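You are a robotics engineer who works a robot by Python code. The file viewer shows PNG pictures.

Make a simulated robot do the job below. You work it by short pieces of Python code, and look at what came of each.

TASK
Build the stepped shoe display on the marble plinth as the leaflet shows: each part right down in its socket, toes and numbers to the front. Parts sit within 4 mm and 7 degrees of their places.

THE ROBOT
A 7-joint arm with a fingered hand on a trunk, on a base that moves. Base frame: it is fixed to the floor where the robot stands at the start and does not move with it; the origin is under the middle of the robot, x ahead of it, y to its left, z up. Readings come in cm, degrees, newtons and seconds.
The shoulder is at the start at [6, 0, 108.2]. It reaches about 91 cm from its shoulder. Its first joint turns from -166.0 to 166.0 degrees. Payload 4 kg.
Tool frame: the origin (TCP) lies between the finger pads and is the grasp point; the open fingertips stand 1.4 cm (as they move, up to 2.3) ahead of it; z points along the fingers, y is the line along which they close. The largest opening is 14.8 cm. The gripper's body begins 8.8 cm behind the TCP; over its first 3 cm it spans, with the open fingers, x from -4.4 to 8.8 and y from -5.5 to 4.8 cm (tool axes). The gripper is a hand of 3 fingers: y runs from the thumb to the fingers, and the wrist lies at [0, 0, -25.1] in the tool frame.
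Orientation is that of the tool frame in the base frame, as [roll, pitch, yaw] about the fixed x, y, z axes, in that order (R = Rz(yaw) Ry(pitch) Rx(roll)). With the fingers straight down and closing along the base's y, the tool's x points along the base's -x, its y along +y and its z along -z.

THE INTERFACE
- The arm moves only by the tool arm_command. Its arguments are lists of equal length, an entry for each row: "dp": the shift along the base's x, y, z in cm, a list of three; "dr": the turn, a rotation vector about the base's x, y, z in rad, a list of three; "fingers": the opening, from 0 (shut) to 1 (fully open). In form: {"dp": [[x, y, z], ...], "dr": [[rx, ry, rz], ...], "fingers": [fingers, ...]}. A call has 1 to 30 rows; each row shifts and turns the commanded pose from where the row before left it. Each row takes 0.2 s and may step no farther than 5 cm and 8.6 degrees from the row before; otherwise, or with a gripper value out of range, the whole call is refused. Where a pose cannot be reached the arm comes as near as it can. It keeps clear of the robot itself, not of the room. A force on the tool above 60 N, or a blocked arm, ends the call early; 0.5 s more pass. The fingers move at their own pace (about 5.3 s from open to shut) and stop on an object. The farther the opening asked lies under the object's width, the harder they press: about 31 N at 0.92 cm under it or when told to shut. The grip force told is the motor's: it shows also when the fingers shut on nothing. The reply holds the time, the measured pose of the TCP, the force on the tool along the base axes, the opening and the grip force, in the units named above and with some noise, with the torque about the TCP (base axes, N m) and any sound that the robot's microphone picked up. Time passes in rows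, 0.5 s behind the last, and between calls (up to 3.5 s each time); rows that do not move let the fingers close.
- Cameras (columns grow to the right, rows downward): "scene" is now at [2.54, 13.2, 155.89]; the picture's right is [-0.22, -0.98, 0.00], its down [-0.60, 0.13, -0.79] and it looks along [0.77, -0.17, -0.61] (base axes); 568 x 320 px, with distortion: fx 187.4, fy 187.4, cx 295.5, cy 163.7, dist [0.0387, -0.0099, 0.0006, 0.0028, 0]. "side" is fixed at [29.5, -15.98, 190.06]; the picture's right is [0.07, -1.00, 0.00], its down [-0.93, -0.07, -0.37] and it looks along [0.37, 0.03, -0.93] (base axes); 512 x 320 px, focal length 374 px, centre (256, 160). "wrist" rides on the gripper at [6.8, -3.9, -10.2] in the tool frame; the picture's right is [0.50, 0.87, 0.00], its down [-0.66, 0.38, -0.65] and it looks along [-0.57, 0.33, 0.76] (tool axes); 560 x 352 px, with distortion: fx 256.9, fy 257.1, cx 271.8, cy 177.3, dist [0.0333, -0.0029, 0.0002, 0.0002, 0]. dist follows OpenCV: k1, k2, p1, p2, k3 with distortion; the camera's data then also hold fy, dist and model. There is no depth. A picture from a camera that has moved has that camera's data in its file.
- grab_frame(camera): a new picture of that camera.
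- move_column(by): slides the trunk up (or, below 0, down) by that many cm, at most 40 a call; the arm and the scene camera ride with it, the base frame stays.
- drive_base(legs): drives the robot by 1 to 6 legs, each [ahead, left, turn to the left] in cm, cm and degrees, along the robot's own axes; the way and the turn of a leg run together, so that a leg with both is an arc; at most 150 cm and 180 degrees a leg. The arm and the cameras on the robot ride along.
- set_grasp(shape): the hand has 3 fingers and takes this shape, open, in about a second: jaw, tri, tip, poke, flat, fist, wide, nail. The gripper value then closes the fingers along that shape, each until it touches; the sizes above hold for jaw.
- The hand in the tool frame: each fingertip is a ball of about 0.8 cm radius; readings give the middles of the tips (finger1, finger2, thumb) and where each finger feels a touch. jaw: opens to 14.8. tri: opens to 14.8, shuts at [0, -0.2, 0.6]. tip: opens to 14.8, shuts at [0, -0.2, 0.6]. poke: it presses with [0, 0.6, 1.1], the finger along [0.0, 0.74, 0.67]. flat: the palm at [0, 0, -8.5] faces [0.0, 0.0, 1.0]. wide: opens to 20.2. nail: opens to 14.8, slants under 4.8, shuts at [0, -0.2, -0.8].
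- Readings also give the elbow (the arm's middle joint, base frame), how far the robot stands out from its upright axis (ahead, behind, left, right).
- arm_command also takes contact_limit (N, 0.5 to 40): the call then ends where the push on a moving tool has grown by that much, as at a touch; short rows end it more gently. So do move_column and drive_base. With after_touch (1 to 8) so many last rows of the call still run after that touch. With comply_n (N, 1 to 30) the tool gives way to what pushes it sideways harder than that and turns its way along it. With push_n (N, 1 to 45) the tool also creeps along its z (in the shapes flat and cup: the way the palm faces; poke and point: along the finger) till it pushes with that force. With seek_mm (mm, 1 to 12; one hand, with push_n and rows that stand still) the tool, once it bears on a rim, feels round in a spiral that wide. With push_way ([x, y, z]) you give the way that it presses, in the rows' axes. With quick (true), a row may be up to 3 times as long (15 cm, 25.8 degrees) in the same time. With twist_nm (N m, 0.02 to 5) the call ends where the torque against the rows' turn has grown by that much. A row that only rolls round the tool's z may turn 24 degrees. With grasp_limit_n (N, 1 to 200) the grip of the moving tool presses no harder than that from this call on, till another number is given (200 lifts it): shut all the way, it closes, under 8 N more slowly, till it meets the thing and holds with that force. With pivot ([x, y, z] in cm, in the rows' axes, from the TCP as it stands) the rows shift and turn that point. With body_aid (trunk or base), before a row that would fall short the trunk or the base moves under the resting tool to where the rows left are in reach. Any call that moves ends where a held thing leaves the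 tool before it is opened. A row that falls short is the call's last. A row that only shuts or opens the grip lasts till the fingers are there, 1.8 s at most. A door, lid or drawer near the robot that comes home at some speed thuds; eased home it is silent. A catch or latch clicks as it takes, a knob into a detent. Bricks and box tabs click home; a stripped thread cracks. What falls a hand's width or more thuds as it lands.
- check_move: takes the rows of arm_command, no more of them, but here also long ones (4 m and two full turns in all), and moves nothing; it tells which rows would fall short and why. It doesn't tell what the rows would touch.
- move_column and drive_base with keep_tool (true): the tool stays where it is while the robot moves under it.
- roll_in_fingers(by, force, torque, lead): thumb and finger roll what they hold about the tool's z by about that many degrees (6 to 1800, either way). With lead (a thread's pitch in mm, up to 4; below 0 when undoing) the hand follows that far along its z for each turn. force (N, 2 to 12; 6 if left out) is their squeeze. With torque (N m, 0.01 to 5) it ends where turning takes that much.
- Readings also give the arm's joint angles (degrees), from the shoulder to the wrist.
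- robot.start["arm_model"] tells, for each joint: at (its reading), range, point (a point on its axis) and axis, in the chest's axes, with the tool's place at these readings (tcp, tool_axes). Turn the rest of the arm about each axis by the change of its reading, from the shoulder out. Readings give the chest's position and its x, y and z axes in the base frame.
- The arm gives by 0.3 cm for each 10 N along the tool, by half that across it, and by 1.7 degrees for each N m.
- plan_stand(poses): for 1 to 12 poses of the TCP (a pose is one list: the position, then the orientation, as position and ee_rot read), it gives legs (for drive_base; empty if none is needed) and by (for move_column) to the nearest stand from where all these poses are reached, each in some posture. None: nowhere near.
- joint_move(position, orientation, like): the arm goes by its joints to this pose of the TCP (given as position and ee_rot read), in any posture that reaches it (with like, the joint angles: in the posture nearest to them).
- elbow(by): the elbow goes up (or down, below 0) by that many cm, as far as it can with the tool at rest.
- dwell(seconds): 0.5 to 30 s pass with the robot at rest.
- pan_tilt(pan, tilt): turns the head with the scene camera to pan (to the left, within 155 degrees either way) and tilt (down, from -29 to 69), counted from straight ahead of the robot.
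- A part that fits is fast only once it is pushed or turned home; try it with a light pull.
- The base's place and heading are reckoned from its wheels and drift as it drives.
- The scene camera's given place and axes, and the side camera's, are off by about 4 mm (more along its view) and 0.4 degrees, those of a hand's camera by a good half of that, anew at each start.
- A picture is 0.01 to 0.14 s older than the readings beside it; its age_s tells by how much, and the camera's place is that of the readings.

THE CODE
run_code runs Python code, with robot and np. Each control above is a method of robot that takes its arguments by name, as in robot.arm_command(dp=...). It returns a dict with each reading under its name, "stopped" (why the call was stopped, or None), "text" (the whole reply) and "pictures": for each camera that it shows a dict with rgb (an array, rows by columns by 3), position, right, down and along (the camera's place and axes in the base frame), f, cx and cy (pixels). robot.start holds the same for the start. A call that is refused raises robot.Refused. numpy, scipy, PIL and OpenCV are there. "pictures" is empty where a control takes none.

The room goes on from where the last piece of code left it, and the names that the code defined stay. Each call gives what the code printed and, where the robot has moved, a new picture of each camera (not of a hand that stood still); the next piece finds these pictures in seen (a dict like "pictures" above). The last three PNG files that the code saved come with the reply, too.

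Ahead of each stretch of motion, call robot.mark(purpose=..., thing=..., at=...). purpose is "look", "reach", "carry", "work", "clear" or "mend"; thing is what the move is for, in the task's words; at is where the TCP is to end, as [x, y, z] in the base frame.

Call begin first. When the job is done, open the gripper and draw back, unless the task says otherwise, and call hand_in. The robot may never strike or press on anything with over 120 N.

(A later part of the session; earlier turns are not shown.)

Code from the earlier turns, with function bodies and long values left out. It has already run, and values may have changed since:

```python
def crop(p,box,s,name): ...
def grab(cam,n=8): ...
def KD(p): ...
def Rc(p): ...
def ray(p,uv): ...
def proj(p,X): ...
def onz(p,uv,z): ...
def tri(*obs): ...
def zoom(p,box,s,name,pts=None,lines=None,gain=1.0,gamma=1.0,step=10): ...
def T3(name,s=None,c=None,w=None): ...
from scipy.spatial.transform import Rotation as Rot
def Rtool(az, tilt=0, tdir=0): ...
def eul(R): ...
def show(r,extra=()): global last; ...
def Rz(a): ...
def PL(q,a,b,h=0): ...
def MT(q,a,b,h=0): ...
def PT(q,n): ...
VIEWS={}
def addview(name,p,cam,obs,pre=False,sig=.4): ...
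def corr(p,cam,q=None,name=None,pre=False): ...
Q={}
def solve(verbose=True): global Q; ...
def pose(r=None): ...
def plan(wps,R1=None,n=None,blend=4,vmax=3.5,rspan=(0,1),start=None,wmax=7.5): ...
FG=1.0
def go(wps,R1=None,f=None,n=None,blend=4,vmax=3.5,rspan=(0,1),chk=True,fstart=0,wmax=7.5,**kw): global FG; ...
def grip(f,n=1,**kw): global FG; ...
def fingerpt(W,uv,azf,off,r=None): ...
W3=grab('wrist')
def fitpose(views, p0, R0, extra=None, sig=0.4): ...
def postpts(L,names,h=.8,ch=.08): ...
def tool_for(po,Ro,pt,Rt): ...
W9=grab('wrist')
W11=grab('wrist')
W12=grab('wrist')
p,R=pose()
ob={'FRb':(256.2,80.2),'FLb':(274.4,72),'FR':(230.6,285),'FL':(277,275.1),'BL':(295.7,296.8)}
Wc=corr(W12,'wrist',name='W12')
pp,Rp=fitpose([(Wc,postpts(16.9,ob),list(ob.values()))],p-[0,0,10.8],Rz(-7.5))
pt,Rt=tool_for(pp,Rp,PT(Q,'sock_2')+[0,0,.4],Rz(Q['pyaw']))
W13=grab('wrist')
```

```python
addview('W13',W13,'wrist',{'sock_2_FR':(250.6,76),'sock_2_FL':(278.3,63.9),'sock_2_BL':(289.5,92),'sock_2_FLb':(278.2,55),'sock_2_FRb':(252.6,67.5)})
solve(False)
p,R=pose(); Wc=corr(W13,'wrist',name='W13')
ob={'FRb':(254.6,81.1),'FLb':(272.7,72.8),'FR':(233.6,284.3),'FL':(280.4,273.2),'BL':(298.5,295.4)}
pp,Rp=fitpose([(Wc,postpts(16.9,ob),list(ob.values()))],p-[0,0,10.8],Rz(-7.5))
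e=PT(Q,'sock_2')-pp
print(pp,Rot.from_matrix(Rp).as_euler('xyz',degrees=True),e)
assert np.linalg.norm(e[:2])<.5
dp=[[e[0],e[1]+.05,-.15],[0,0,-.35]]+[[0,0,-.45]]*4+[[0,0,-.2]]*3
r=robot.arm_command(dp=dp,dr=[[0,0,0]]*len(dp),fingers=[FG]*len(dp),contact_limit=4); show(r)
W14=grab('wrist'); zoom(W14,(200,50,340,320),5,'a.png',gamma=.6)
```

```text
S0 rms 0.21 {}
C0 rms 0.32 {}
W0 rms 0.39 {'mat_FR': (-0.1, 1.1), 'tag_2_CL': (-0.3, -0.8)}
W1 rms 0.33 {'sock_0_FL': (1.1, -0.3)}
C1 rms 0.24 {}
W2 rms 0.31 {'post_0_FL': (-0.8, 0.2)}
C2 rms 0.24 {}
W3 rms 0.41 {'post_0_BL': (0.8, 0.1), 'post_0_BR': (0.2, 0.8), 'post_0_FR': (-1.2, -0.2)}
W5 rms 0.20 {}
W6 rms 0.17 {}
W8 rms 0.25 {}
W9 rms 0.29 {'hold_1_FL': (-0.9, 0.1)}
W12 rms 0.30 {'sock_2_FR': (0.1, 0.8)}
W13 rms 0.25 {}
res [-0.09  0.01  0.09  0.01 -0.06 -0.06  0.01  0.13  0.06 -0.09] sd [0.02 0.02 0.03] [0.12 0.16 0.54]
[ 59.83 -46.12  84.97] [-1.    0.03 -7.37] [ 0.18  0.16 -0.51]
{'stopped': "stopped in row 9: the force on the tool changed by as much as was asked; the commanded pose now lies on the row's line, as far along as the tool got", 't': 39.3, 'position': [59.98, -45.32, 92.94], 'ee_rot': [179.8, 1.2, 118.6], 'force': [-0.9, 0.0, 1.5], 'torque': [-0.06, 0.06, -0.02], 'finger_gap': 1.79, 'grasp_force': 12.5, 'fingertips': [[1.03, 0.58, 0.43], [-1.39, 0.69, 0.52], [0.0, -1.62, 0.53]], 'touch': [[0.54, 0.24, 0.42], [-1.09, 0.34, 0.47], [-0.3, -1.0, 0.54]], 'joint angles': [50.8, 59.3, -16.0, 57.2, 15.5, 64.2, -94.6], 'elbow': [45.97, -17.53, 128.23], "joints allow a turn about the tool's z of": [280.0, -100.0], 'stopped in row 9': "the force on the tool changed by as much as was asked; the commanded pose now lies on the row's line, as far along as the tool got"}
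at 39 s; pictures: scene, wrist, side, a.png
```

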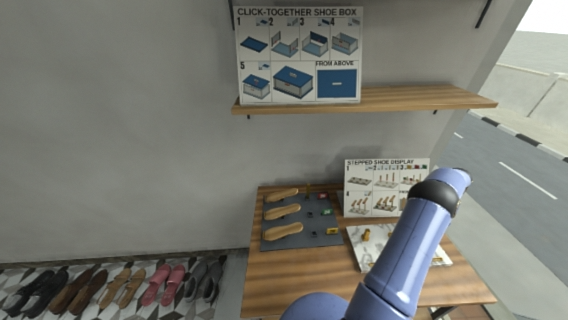

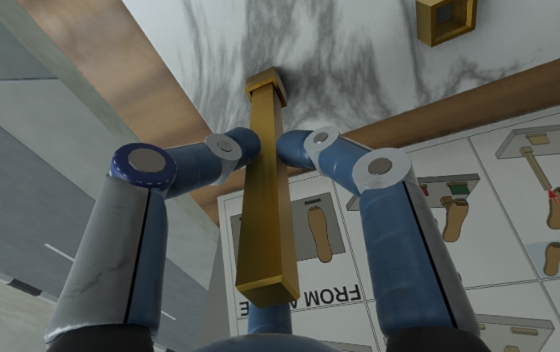

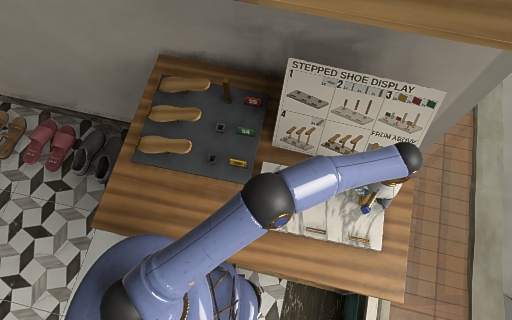

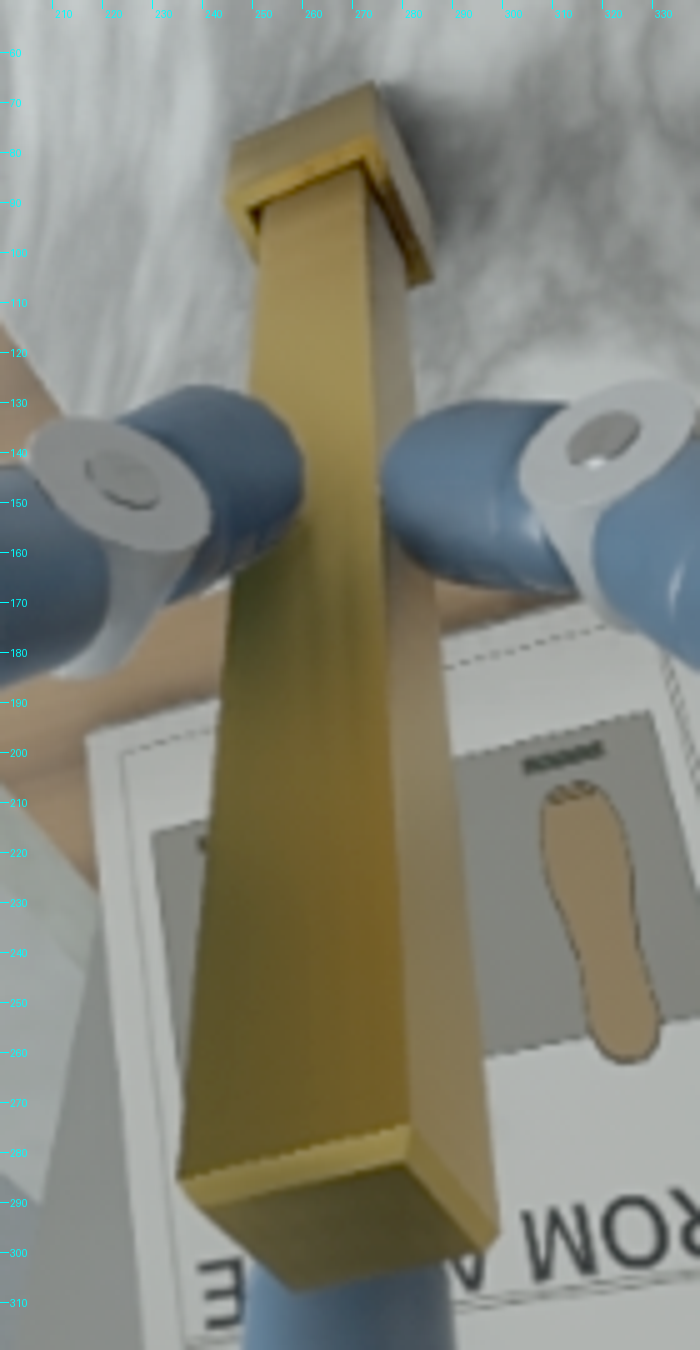

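```python
p,R=pose()
robot.mark(purpose='clear',thing='tall post',at=[p[0],p[1],102.5])
grip(4.2/14.8)
tp=PT(Q,'post_2'); print(tp)
Rg=Rtool(Q['myaw']+45,2.5,-9)
robot.mark(purpose='reach',thing='middle post',at=[tp[0],tp[1],88.8])
wp=[[p[0],p[1],104],[74,-17,103],[tp[0]-.2,tp[1],95.8]]
print(plan(wp,Rg,28,[2.5,10],4.2)[2])
go(wp,Rg,n=28,blend=[2.5,10],vmax=4.2,rspan=(.2,.9),f=3.6/14.8,fstart=12)
W15=grab('wrist');S15=grab('side');C15=grab('scene'); r15=last
Wc=corr(W15,'wrist')
zoom(W15,(220,30,330,160),9,'a.png',gamma=.55,pts=proj(Wc,[PT(Q,n) for n in ('post_2_FL','post_2_FR','post_2_BL','post_2_BR','hold_2_FL','hold_2_FR','hold_2_FLb','hold_2_FRb')]))
zoom(W15,(130,50,240,130),9,'b.png',gamma=.55,pts=proj(Wc,[PT(Q,n) for n in ('tag_2_CL','tag_2_CR')]))
```

```text
{'stopped': None, 't': 40.7, 'position': [60.18, -45.16, 92.89], 'ee_rot': [179.6, 1.1, 118.6], 'force': [-0.4, 0.1, 1.0], 'mean force': [-0.26, -0.19, 0.9], 'torque': [-0.02, 0.02, 0.0], 'finger_gap': 4.15, 'grasp_force': 0.0, 'fingertips': [[2.48, 1.41, 0.66], [-2.52, 1.37, 0.52], [0.06, -2.85, 0.55]], 'joint angles': [50.7, 59.3, -15.9, 57.2, 15.6, 64.2, -94.5], 'elbow': [45.97, -17.53, 128.23], "joints allow a turn about the tool's z of": [280.0, -100.0]}
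[92.45 -2.63 92.7 ]
[[ 60.18 -45.16  92.89]
 [ 60.18 -45.16  93.1 ]
 [ 60.17 -45.17  93.71]
 [ 60.15 -45.19  94.73]
 [ 60.12 -45.21  96.14]
 [ 60.09 -45.23  97.92]
 [ 60.05 -45.26 100.05]
 [ 60.06 -45.19 102.49]
 [ 60.97 -43.31 103.92]
 [ 62.3  -40.63 103.83]
 [ 63.73 -37.74 103.73]
 [ 65.24 -34.7  103.62]
 [ 66.81 -31.53 103.51]
 [ 68.41 -28.28 103.4 ]
 [ 70.06 -25.   103.27]
 [ 71.88 -21.82 103.01]
 [ 73.92 -18.86 102.56]
 [ 76.12 -16.17 101.94]
 [ 78.42 -13.78 101.19]
 [ 80.74 -11.71 100.34]
 [ 82.98  -9.93  99.46]
 [ 85.04  -8.3   98.64]
 [ 86.88  -6.86  97.92]
 [ 88.47  -5.6   97.29]
 [ 89.81  -4.55  96.76]
 [ 90.86  -3.71  96.35]
 [ 91.63  -3.11  96.04]
 [ 92.09  -2.75  95.86]
 [ 92.25  -2.63  95.8 ]]
{'stopped': None, 't': 46.6, 'position': [92.24, -2.84, 95.64], 'ee_rot': [178.2, 1.9, 126.8], 'force': [-1.1, 0.3, 0.5], 'torque': [-0.02, -0.01, -0.02], 'finger_gap': 3.61, 'grasp_force': 0.1, 'fingertips': [[2.23, 1.33, 0.66], [-2.25, 1.27, 0.6], [-0.02, -2.55, 0.58]], 'joint angles': [5.1, 64.9, -10.3, 39.8, 9.7, 73.2, -49.0], 'elbow': [59.46, 3.83, 125.33], "joints allow a turn about the tool's z of": [230.0, -130.0]}
at 47 s; pictures: scene, wrist, side, a.png, b.png
```

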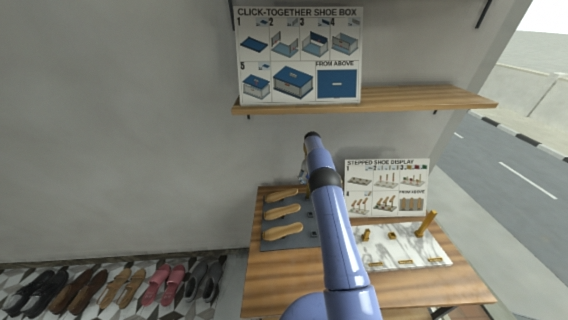

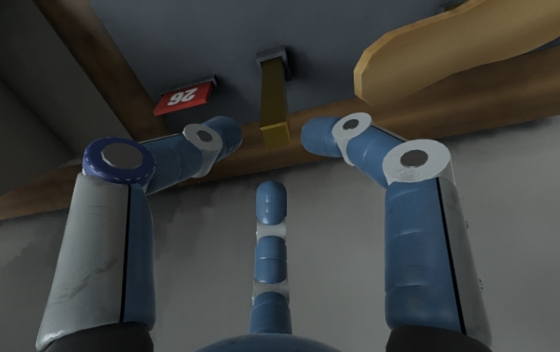

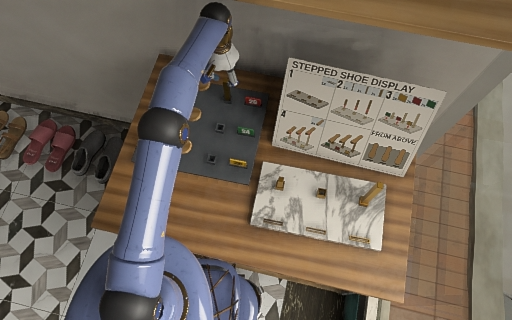

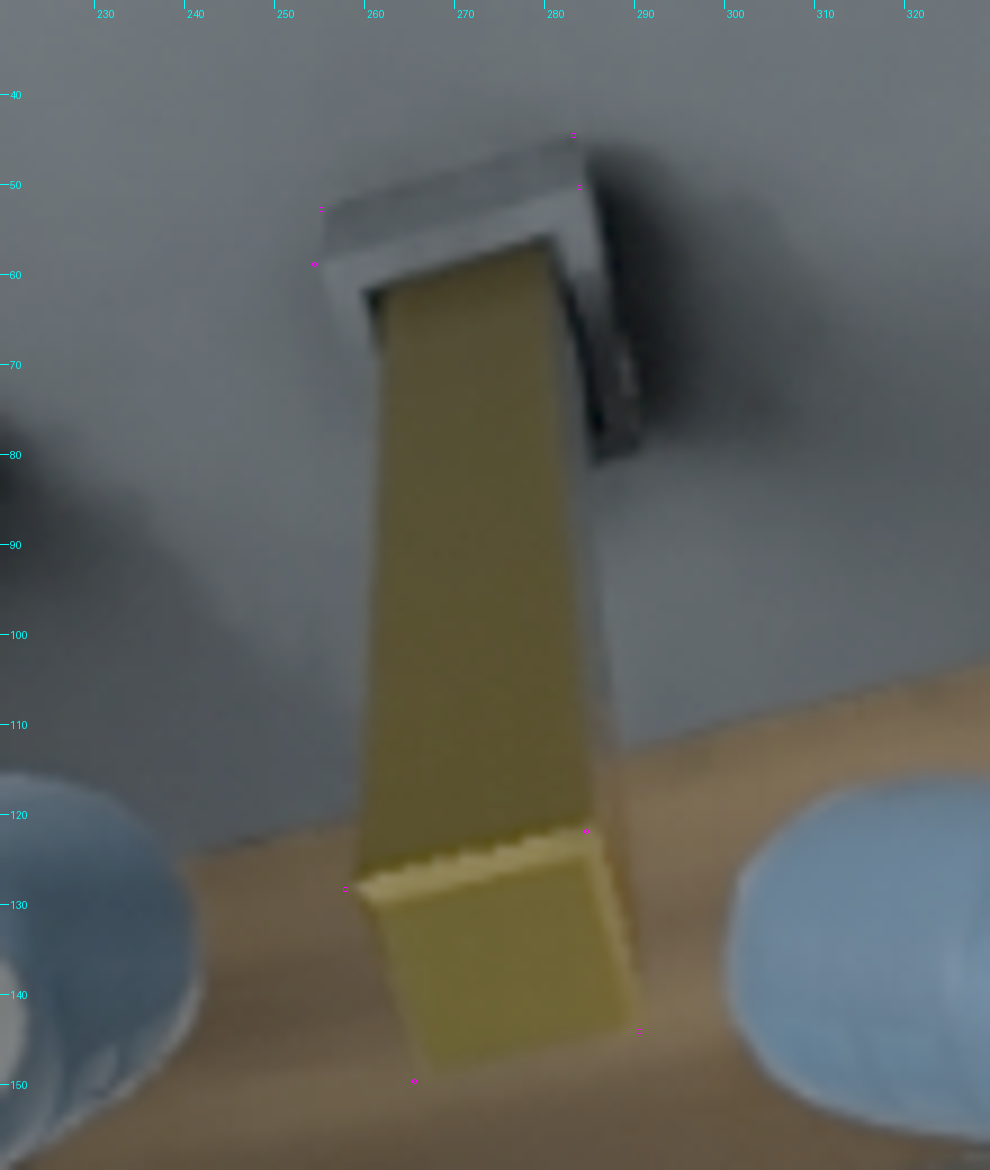

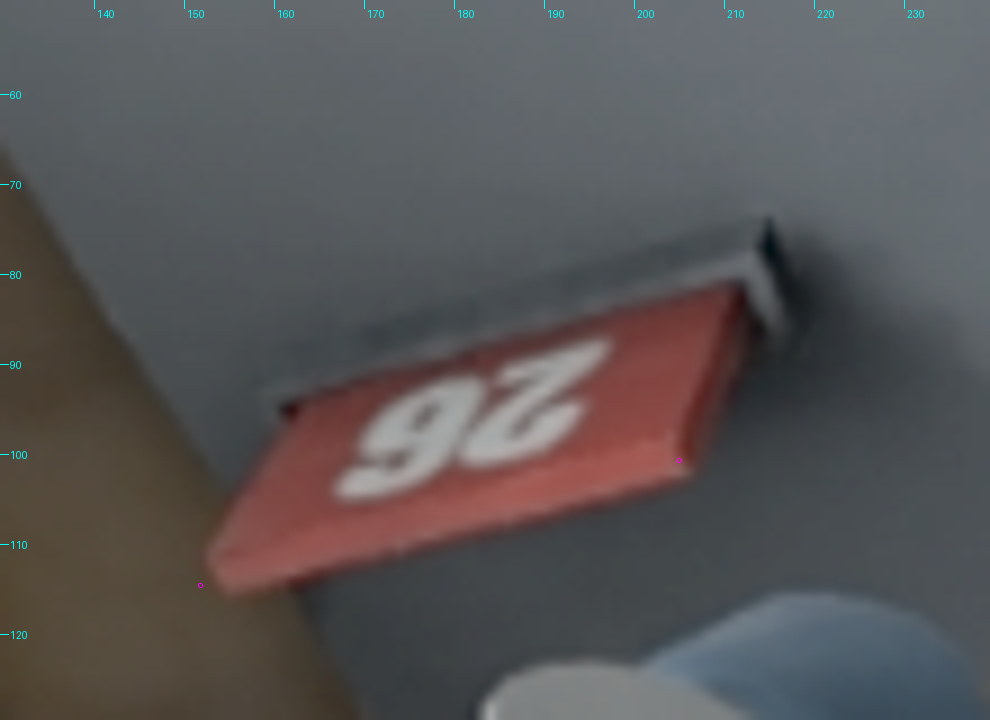

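```python
addview('W15',W15,'wrist',{'post_2_FR':(258.7,127.7),'post_2_FL':(285.7,121),'post_2_BL':(291.4,143),'hold_2_FR':(255.2,58.8),'hold_2_FL':(285,50),'hold_2_BL':(290.6,79.3),'hold_2_FLb':(284,44.4),'hold_2_FRb':(256,52.4),'tag_2_CL':(205.6,99.8),'tag_2_CR':(153,113.6)})
solve(False)
tp=PT(Q,'post_2'); print(tp)
g=np.r_[tp[:2],88.8]-0.16*Rg[:,1]-[.03,0,0]
go([g],Rg,f=3.0/14.8,n=7)
p,R=pose(); e=R.T@(np.r_[tp[:2],88.2]-p); print('post in tool',e)
W16=grab('wrist'); r16=last
if np.linalg.norm(last['force'])<3 and np.linalg.norm(e[:2]-[0,.16])<.3:
    grip(1.3/14.8,n=1,grasp_limit_n=9)
    if len(last.get('touch',[]))==3 and all(t is not None for t in last['touch']):
        s1=PT(Q,'sock_1'); robot.mark(purpose='carry',thing='middle post',at=[s1[0],s1[1],90.4])
        p,R=pose(); go([p+[0,0,3]],n=6)
W17=grab('wrist'); zoom(W17,(210,60,330,270),6.5,'a.png',gamma=.5)
```

```text
S0 rms 0.21 {}
C0 rms 0.33 {}
W0 rms 0.39 {'mat_FR': (-0.1, 1.2), 'tag_2_CL': (-0.3, -0.9)}
W1 rms 0.32 {'sock_0_FL': (1.1, -0.3)}
C1 rms 0.24 {}
W2 rms 0.31 {'post_0_FL': (-0.9, 0.2)}
C2 rms 0.24 {}
W3 rms 0.41 {'post_0_BL': (0.8, 0.1), 'post_0_BR': (0.2, 0.8), 'post_0_FR': (-1.2, -0.2)}
W5 rms 0.20 {}
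W6 rms 0.16 {}
W8 rms 0.24 {}
W9 rms 0.29 {'hold_1_FL': (-0.9, 0.1)}
W12 rms 0.29 {'sock_2_FR': (0.1, 0.8)}
W13 rms 0.25 {}
W15 rms 0.22 {}
[92.46 -2.59 92.68]
{'stopped': None, 't': 48.5, 'position': [92.31, -2.69, 88.96], 'ee_rot': [178.4, 1.8, 127.4], 'force': [-0.2, 0.1, 0.2], 'torque': [-0.03, -0.01, 0.02], 'finger_gap': 3.05, 'grasp_force': 0.1, 'fingertips': [[1.98, 1.12, 0.59], [-1.99, 1.23, 0.57], [0.01, -2.26, 0.67]], 'joint angles': [5.1, 69.9, -9.5, 42.0, 9.7, 66.2, -49.5], 'elbow': [60.42, 3.67, 122.61], "joints allow a turn about the tool's z of": [230.0, -130.0]}
post in tool [0.01 0.16 0.76]
{'stopped': None, 't': 49.8, 'position': [92.31, -2.7, 88.95], 'ee_rot': [178.4, 1.8, 127.4], 'force': [-0.4, 0.0, 1.3], 'mean force': [-0.02, -0.25, -0.29], 'torque': [0.02, 0.04, 0.02], 'finger_gap': 1.74, 'grasp_force': 6.9, 'fingertips': [[1.37, 0.74, 0.5], [-1.32, 0.73, 0.44], [0.02, -1.47, 0.69]], 'touch': [[0.96, 0.23, 0.5], [-0.99, 0.42, 0.54], [-0.08, -0.95, 0.61]], 'joint angles': [5.1, 69.9, -9.5, 42.0, 9.7, 66.1, -49.5], 'elbow': [60.42, 3.67, 122.61], "joints allow a turn about the tool's z of": [230.0, -130.0]}
{'stopped': None, 't': 51.3, 'position': [92.14, -2.58, 91.95], 'ee_rot': [178.4, 1.8, 127.4], 'force': [0.2, -0.4, -0.4], 'torque': [-0.03, 0.01, -0.01], 'finger_gap': 1.73, 'grasp_force': 8.5, 'fingertips': [[1.37, 0.74, 0.5], [-1.32, 0.73, 0.44], [-0.02, -1.49, 0.47]], 'touch': [[0.85, 0.32, 0.56], [-1.02, 0.43, 0.46], [-0.04, -0.87, 0.48]], 'joint angles': [5.1, 67.1, -9.5, 42.3, 9.3, 68.7, -49.4], 'elbow': [59.95, 3.61, 124.11], "joints allow a turn about the tool's z of": [230.0, -130.0]}
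at 51 s; pictures: scene, wrist, side, a.png
```

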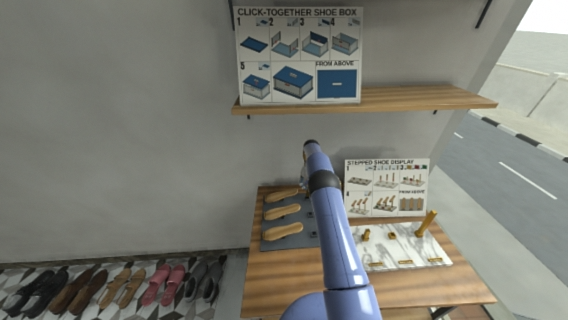

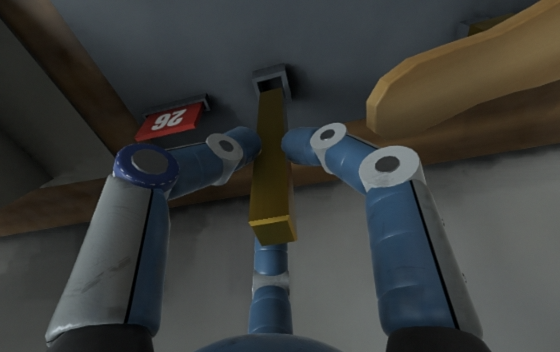

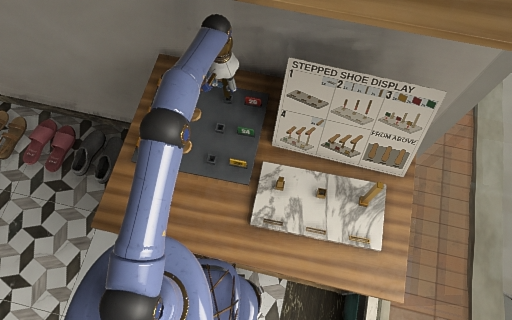

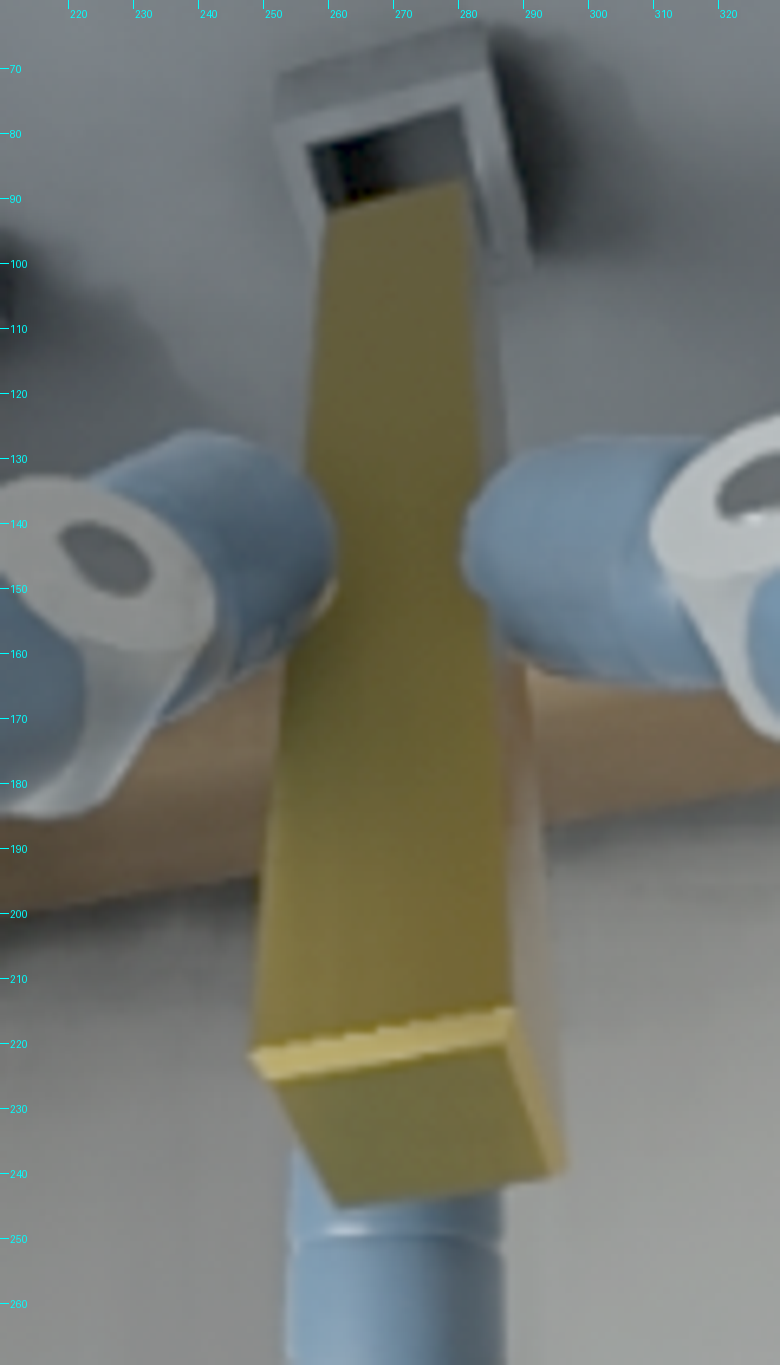

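```python
p,R=pose(); Wc=corr(W17,'wrist')
ob={'FRb':(259.6,92),'FLb':(280.5,86.6),'FR':(247.6,221.2),'FL':(288.7,214.2),'BL':(297.4,238.6)}
pp,Rp=fitpose([(Wc,postpts(11.9,ob),list(ob.values()))],p-[0,0,8],Rz(-7.5))
print(pp,Rot.from_matrix(Rp).as_euler('xyz',degrees=True),R.T@(pp-p))
pt,Rt=tool_for(pp,Rp,PT(Q,'sock_1')+[0,0,.9],Rz(Q['pyaw'])); print(pt,eul(Rt))
go([[p[0]-1,p[1],97],[75,-15,97],[pt[0],pt[1],97],pt],Rt,n=22,blend=[3.5,8,2.5],rspan=(.1,.9))
W18=grab('wrist'); r18=last
zoom(W18,(235,50,315,120),14,'a.png',gamma=.6)
zoom(W18,(225,195,315,260),11,'b.png',gamma=.55)
```

```text
res [-0.32  0.18  0.33 -0.18  0.14  0.04 -0.04 -0.12 -0.11  0.09] sd [0.03 0.02 0.05] [0.14 0.23 0.58]
[92.5  -2.67 83.88] [ 0.01 -1.49 -7.14] [-0.04  0.01  8.08]
[ 61.5  -33.47  93.44] [np.float64(179.4656640971916), np.float64(0.7593245785543362), np.float64(127.15049396438577)]
{'stopped': None, 't': 56.3, 'position': [61.6, -33.52, 93.38], 'ee_rot': [179.6, 0.8, 127.1], 'force': [-0.3, 0.2, -0.1], 'torque': [0.02, -0.05, -0.02], 'finger_gap': 1.77, 'grasp_force': 8.6, 'fingertips': [[1.37, 0.74, 0.5], [-1.32, 0.73, 0.44], [0.0, -1.48, 0.64]], 'touch': [[0.87, 0.22, 0.43], [-0.98, 0.49, 0.46], [-0.08, -1.0, 0.5]], 'joint angles': [41.3, 43.4, -13.2, 87.2, 12.2, 50.0, -96.0], 'elbow': [46.14, -10.35, 135.96], "joints allow a turn about the tool's z of": [300.0, -120.0]}
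at 56 s; pictures: scene, wrist, side, a.png, b.png
```

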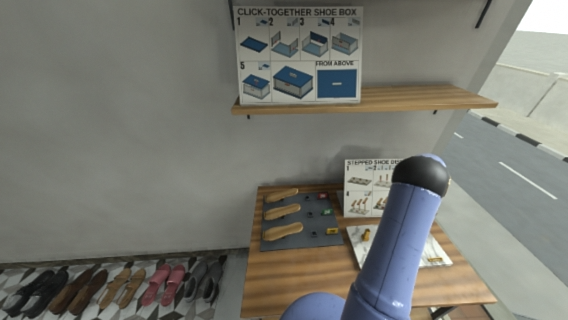

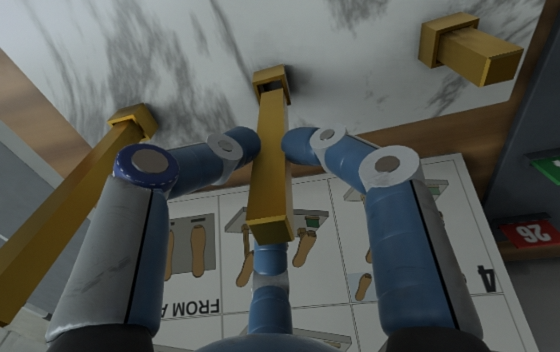

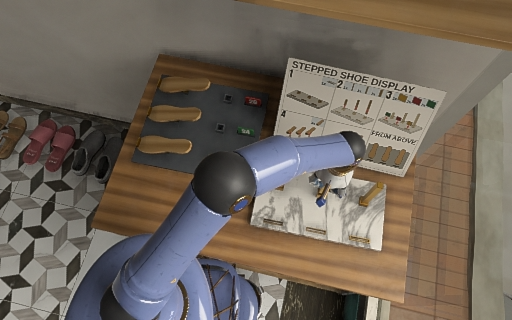

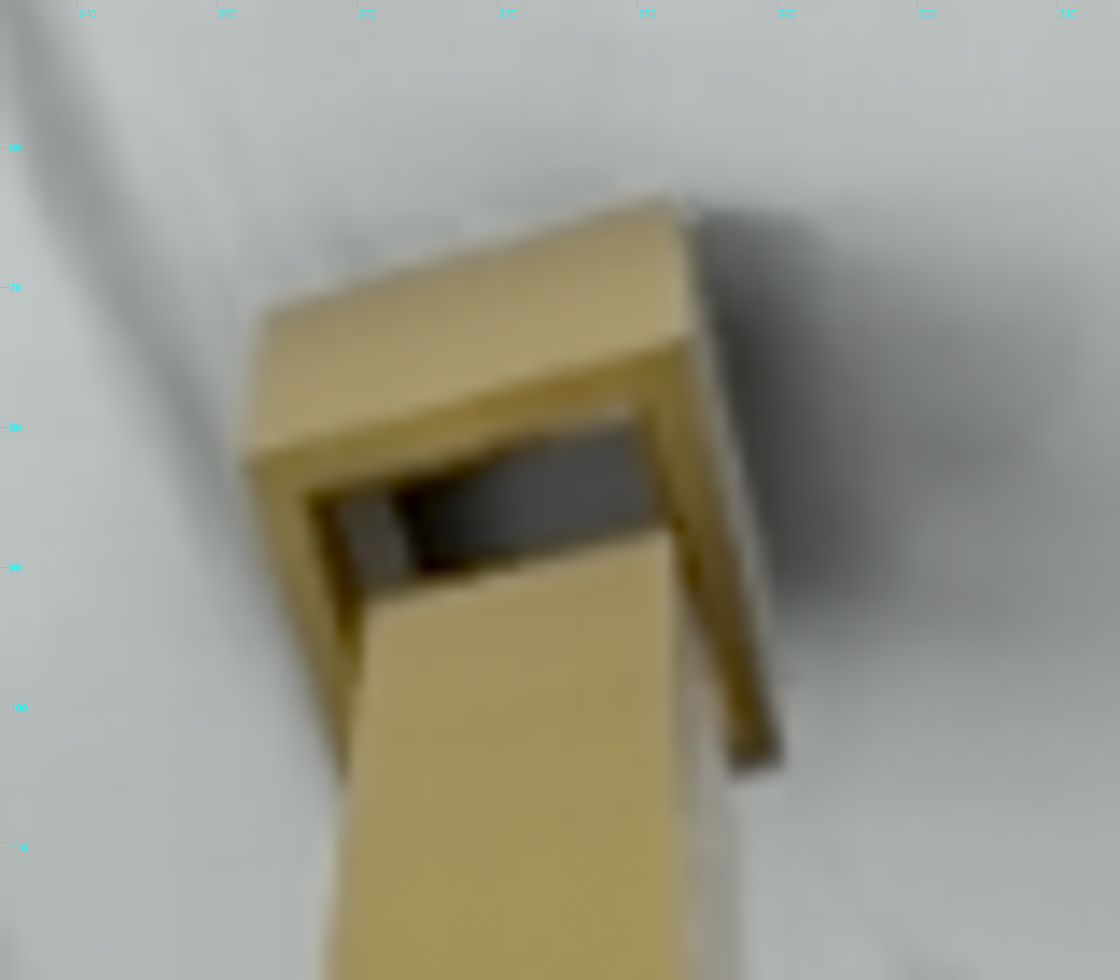

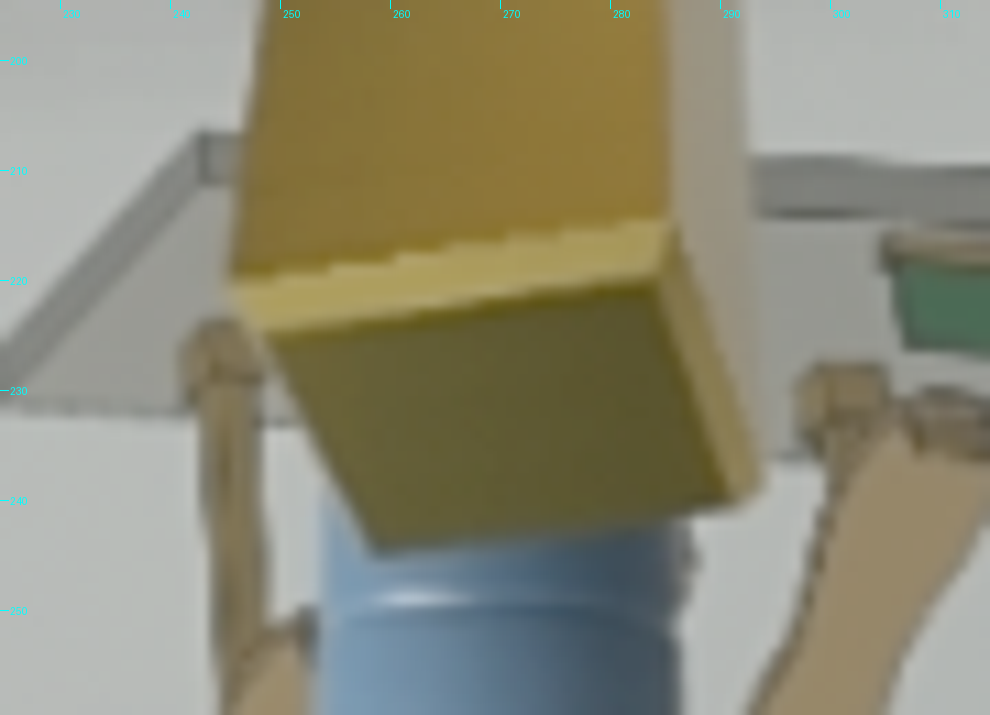

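```python
import io,contextlib
def qsolve(k=1):
    b=io.StringIO()
    with contextlib.redirect_stdout(b): solve(False)
    print('\n'.join(b.getvalue().strip().split('\n')[-k:]))
addview('W18',W18,'wrist',{'sock_1_FR':(251.6,82.4),'sock_1_FL':(283.8,73.2),'sock_1_BL':(290.6,104.2),'sock_1_FLb':(282.6,63.2),'sock_1_FRb':(253.4,71.8)})
qsolve()
p,R=pose(); Wc=corr(W18,'wrist',name='W18')
ob={'FRb':(260.8,92.4),'FLb':(282.2,87.1),'FR':(245.2,220.4),'FL':(286,213.8),'BL':(294.2,238.3)}
pp,Rp=fitpose([(Wc,postpts(11.9,ob),list(ob.values()))],p-[0,0,8],Rz(-7.5))
e=PT(Q,'sock_1')-pp
print(pp,Rot.from_matrix(Rp).as_euler('xyz',degrees=True),e)
assert np.linalg.norm(e[:2])<.45
def insert(pp,Rp,mouth,Rm,depth,lim=4,over=.3,pre=.35):
    p,R=pose(); pt,Rt=tool_for(pp,Rp,np.array(mouth)+[0,0,pre],Rm)
    rv=Rot.from_matrix(Rt@R.T).as_rotvec(); d=pt-p
    k=max(1,int(np.ceil((depth+pre-.3)/.45)))
    dp=[(d*[.7,.7,.4]).tolist(),(d*[.3,.3,.6]).tolist()]+[[0,0,-(depth+pre-.3)/k]]*k+[[0,0,-(.3+over)/3]]*3
    dr=[(rv*.7).tolist(),(rv*.3).tolist()]+[[0,0,0]]*(k+3)
    r=robot.arm_command(dp=dp,dr=dr,fingers=[FG]*len(dp),contact_limit=lim); show(r)
    print('expected',pt-[0,0,pre+depth]); return r
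insert(pp,Rp,PT(Q,'sock_1'),Rz(Q['pyaw']),2.14)
W19=grab('wrist'); zoom(W19,(200,60,340,260),6,'a.png',gamma=.6)
```

```text
W18 rms 0.17 {}
res [-0.07  0.03  0.02 -0.05  0.13 -0.2  -0.2   0.07  0.11  0.15] sd [0.03 0.02 0.06] [0.14 0.23 0.59]
[ 61.8  -33.4   85.37] [ 0.95 -0.1  -7.89] [-0.13 -0.14 -0.91]
{'stopped': None, 't': 58.6, 'position': [61.57, -33.66, 90.32], 'ee_rot': [179.9, 1.1, 127.6], 'force': [0.2, 0.4, 3.4], 'torque': [-0.03, 0.01, 0.0], 'finger_gap': 1.77, 'grasp_force': 9.3, 'fingertips': [[1.37, 0.74, 0.5], [-1.32, 0.73, 0.44], [0.02, -1.5, 0.43]], 'touch': [[0.86, 0.24, 0.5], [-0.98, 0.37, 0.54], [-0.05, -0.98, 0.54]], 'joint angles': [41.7, 46.3, -12.4, 88.0, 12.4, 45.8, -96.7], 'elbow': [46.99, -11.03, 134.63], "joints allow a turn about the tool's z of": [300.0, -120.0]}
expected [ 61.5  -33.53  90.33]
at 59 s; pictures: scene, wrist, side, a.png
```

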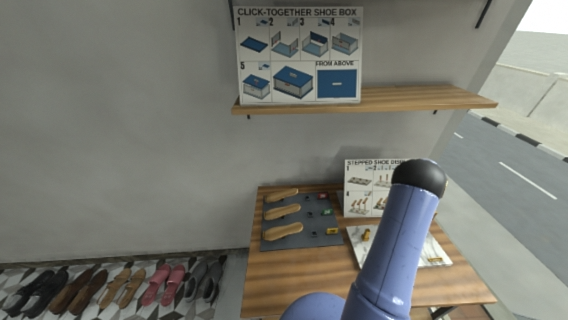

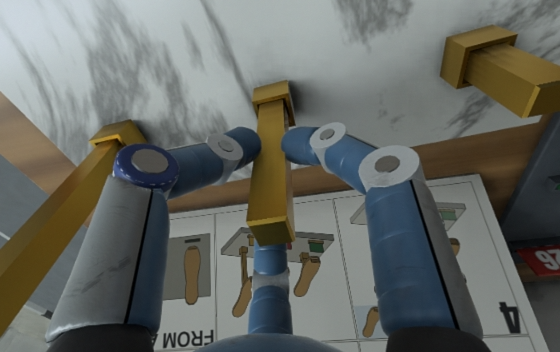

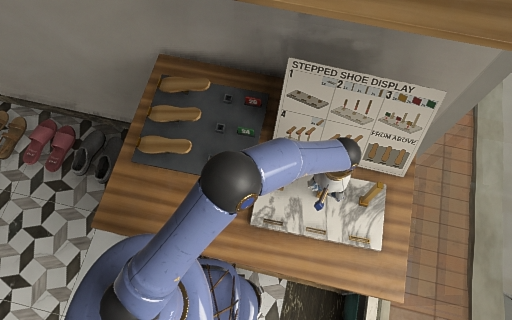

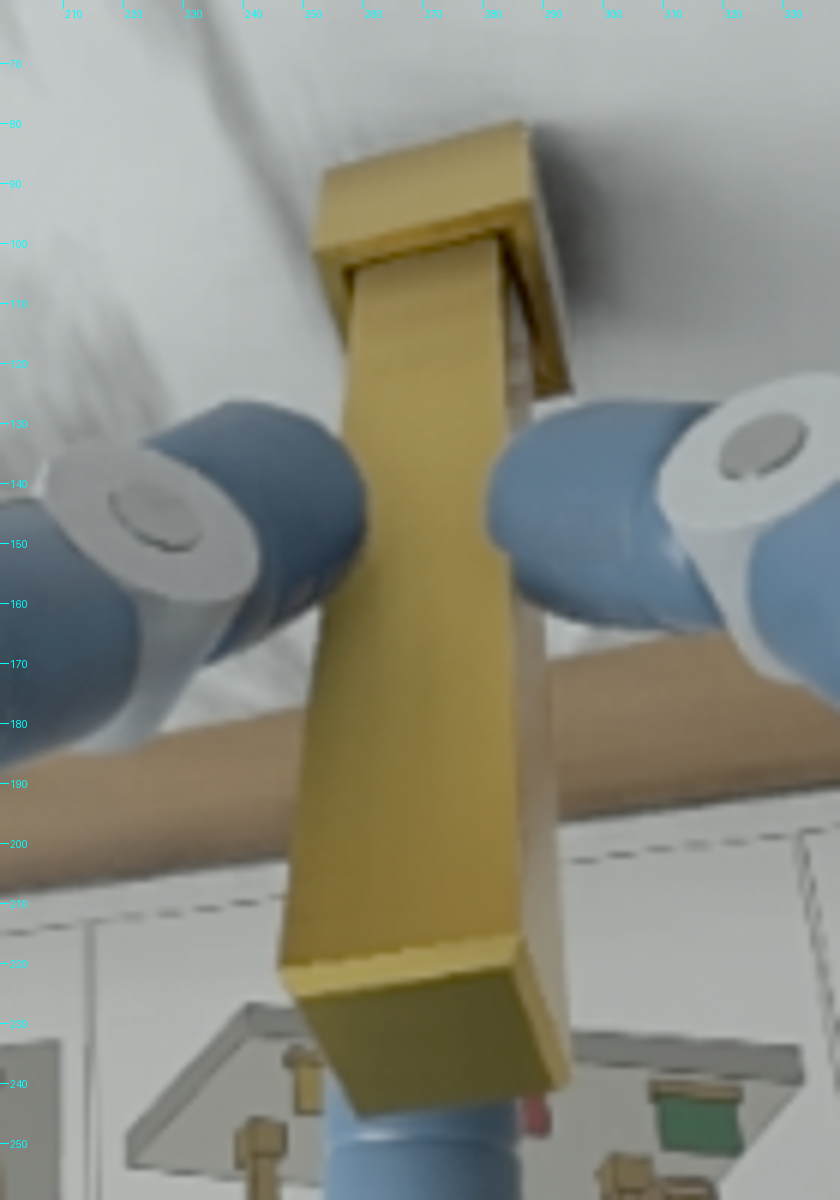

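```python
Wc=corr(W3,'wrist',name='W3'); zt=Q['mz']+Q['tagh']
for n,uv in {'FR':(4.2,25),'BR':(5,36.5),'FL':(147.3,95),'BL':(145,102.5)}.items(): print(n,onz(Wc,uv,zt))
for h in (.8,1.0): print([onz(Wc,uv,Q['mz']+h) for uv in ((62,11),(171.5,69),(53.3,5.6),(173,70.2),(170.6,82))])
tp=PT(Q,'tag_0'); print(tp)
p,R=pose()
robot.mark(purpose='clear',thing='middle post',at=[p[0],p[1],98])
grip(3.6/14.8)
Rg=Rtool(Q['myaw']); g=np.r_[tp[:2],84.2]+0.3*Rg[:,1]
robot.mark(purpose='reach',thing='yellow number tag 28',at=g.tolist())
go([[p[0],p[1],99],[g[0],g[1],94.5],[g[0],g[1],87.8]],Rg,n=20,blend=[2.5,5],rspan=(.2,.9))
W20=grab('wrist');S20=grab('side');C20=grab('scene'); r20=last
Wc=corr(W20,'wrist')
zoom(W20,(210,50,330,170),10,'a.png',gamma=.6,pts=proj(Wc,[PT(Q,n) for n in ('tag_0_CL','tag_0_CR')]))
```

```text
FR [ 68.97 -10.29  85.03]
BR [ 69.39 -10.35  85.03]
FL [69.66 -5.49 85.03]
BL [70.05 -5.55 85.03]
[array([ 69.04, -10.36,  81.62]), array([69.67, -5.47, 81.62]), array([ 68.96, -10.69,  81.62]), array([69.7 , -5.39, 81.62]), array([70.38, -5.42, 81.62])]
[array([ 68.96, -10.25,  81.82]), array([69.58, -5.42, 81.82]), array([ 68.89, -10.57,  81.82]), array([69.61, -5.34, 81.82]), array([70.29, -5.37, 81.82])]
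[69.58 -8.05 85.03]
{'stopped': None, 't': 59.9, 'position': [61.39, -33.75, 90.02], 'ee_rot': [179.9, 1.1, 127.6], 'force': [-0.3, -0.8, -0.3], 'mean force': [-0.02, 0.27, 1.4], 'torque': [0.03, 0.01, 0.0], 'finger_gap': 3.54, 'grasp_force': 0.1, 'fingertips': [[2.27, 1.29, 0.52], [-2.17, 1.23, 0.63], [0.03, -2.5, 0.54]], 'joint angles': [41.7, 46.5, -12.3, 88.0, 12.4, 45.7, -96.7], 'elbow': [46.85, -11.47, 134.72], "joints allow a turn about the tool's z of": [300.0, -120.0]}
{'stopped': None, 't': 64.5, 'position': [69.77, -7.79, 87.63], 'ee_rot': [-179.7, 0.3, 81.8], 'force': [-0.3, 0.1, 1.2], 'torque': [0.01, -0.01, 0.01], 'finger_gap': 3.59, 'grasp_force': 0.0, 'fingertips': [[2.27, 1.29, 0.52], [-2.25, 1.33, 0.65], [-0.02, -2.61, 0.62]], 'joint angles': [4.5, 40.9, -18.8, 107.3, 20.7, 35.4, -28.1], 'elbow': [52.09, 4.12, 137.29], "joints allow a turn about the tool's z of": [230.0, -210.0]}
at 64 s; pictures: scene, wrist, side, a.png
```

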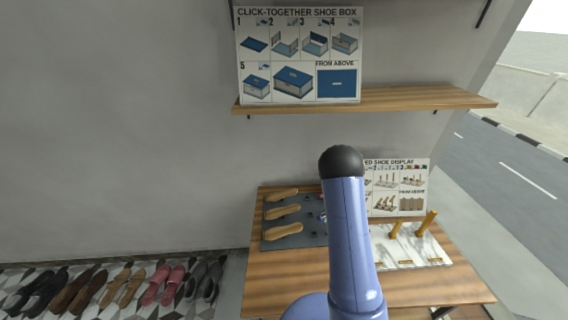

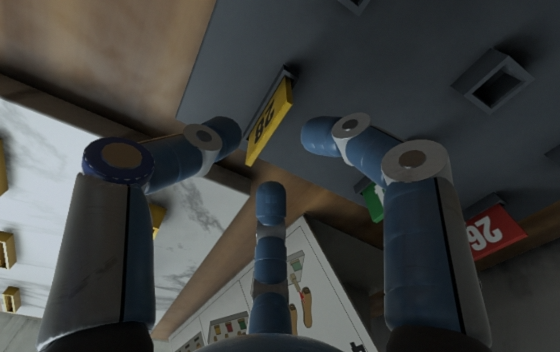

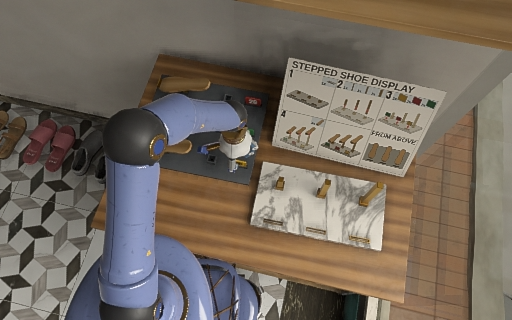

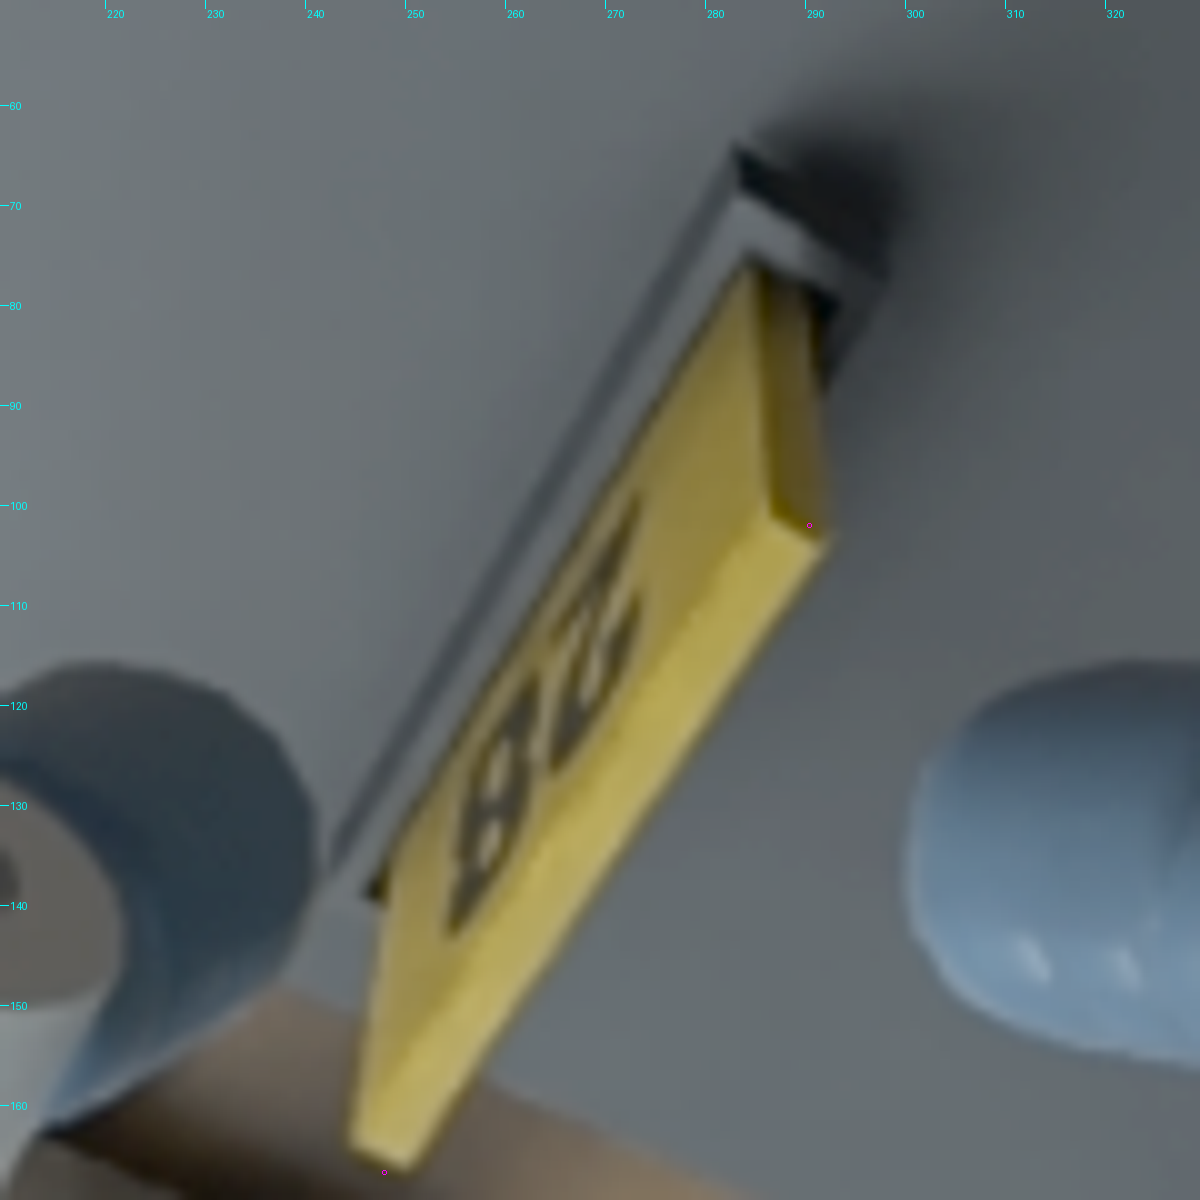

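```python
Wa=corr(W3,'wrist',name='W3'); Wb=corr(W20,'wrist'); X={}
for n,(a,b) in {'FR':((4.2,25),(243.9,164.1)),'BR':((5,36.5),(250.4,167.1)),'FL':((147.3,95),(286.6,100.8)),'BL':((145,102.5),(292.8,103.6))}.items():
    X[n],e=tri((Wa,a),(Wb,b)); print(n,X[n],e)
c=np.mean(list(X.values()),0); print(c,np.linalg.norm(X['FR']-X['FL']),np.linalg.norm(X['BR']-X['BL']))
g=np.r_[c[:2],84.2]+0.3*Rg[:,1]
go([g],Rg,n=5)
p,R=pose(); e=R.T@(c-p); print(e)
if np.linalg.norm(last['force'])<3 and abs(e[1]+.3)<.25:
    grip(0,n=1,grasp_limit_n=9)
    W21=grab('wrist'); zoom(W21,(210,70,330,210),8,'b.png',gamma=.6)
    if len(last.get('touch',[]))==3 and all(t is not None for t in last['touch']):
        s1=PT(Q,'slot_2'); robot.mark(purpose='carry',thing='yellow number tag 28',at=[s1[0]+.3,s1[1],85.7])
        p,R=pose(); go([p+[0,0,2.5]],n=5)
W22=grab('wrist'); zoom(W22,(210,70,330,210),9,'a.png',gamma=.6)
```

```text
FR [ 68.89 -10.2   85.25] [0.06, 0.06]
BR [ 69.36 -10.35  85.14] [0.06, 0.06]
FL [69.71 -5.55 84.97] [0.04, 0.04]
BL [70.09 -5.58 84.98] [0.01, 0.01]
[69.51 -7.92 85.09] 4.737924873764726 4.824763612288429
{'stopped': None, 't': 65.7, 'position': [69.94, -8.24, 84.35], 'ee_rot': [179.8, -0.2, 82.3], 'force': [0.1, 0.5, 0.5], 'torque': [0.0, 0.05, 0.03], 'finger_gap': 3.59, 'grasp_force': 0.0, 'fingertips': [[2.27, 1.29, 0.52], [-2.25, 1.33, 0.65], [-0.02, -2.61, 0.62]], 'joint angles': [7.2, 45.1, -15.9, 106.9, 22.4, 31.1, -30.7], 'elbow': [53.37, 2.69, 135.66], "joints allow a turn about the tool's z of": [240.0, -210.0]}
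[ 0.26 -0.47 -0.74]
{'stopped': None, 't': 68.0, 'position': [69.93, -8.22, 84.38], 'ee_rot': [179.8, -0.2, 82.3], 'force': [-0.1, -0.3, 0.1], 'mean force': [-0.05, 0.01, 0.18], 'torque': [0.01, 0.0, -0.01], 'finger_gap': 0.53, 'grasp_force': 9.2, 'fingertips': [[0.57, 0.43, 0.51], [-0.61, 0.36, 0.49], [-0.02, -1.01, 0.59]], 'touch': [[0.29, 0.14, 0.43], [-0.38, 0.18, 0.5], [-0.07, -0.5, 0.5]], 'joint angles': [7.2, 45.0, -15.9, 107.0, 22.4, 31.0, -30.7], 'elbow': [53.66, 2.65, 135.67], "joints allow a turn about the tool's z of": [240.0, -210.0]}
{'stopped': None, 't': 69.5, 'position': [69.84, -8.13, 86.88], 'ee_rot': [179.8, -0.2, 82.3], 'force': [-0.7, -0.1, -0.5], 'torque': [-0.01, -0.02, -0.01], 'finger_gap': 0.52, 'grasp_force': 9.1, 'fingertips': [[0.57, 0.43, 0.51], [-0.61, 0.36, 0.49], [-0.02, -1.01, 0.59]], 'touch': [[0.4, 0.2, 0.49], [-0.37, -0.02, 0.43], [-0.04, -0.59, 0.56]], 'joint angles': [6.2, 41.8, -17.3, 107.5, 21.1, 33.7, -29.6], 'elbow': [52.26, 3.08, 137.1], "joints allow a turn about the tool's z of": [230.0, -210.0]}
at 70 s; pictures: scene, wrist, side, b.png, a.png
```

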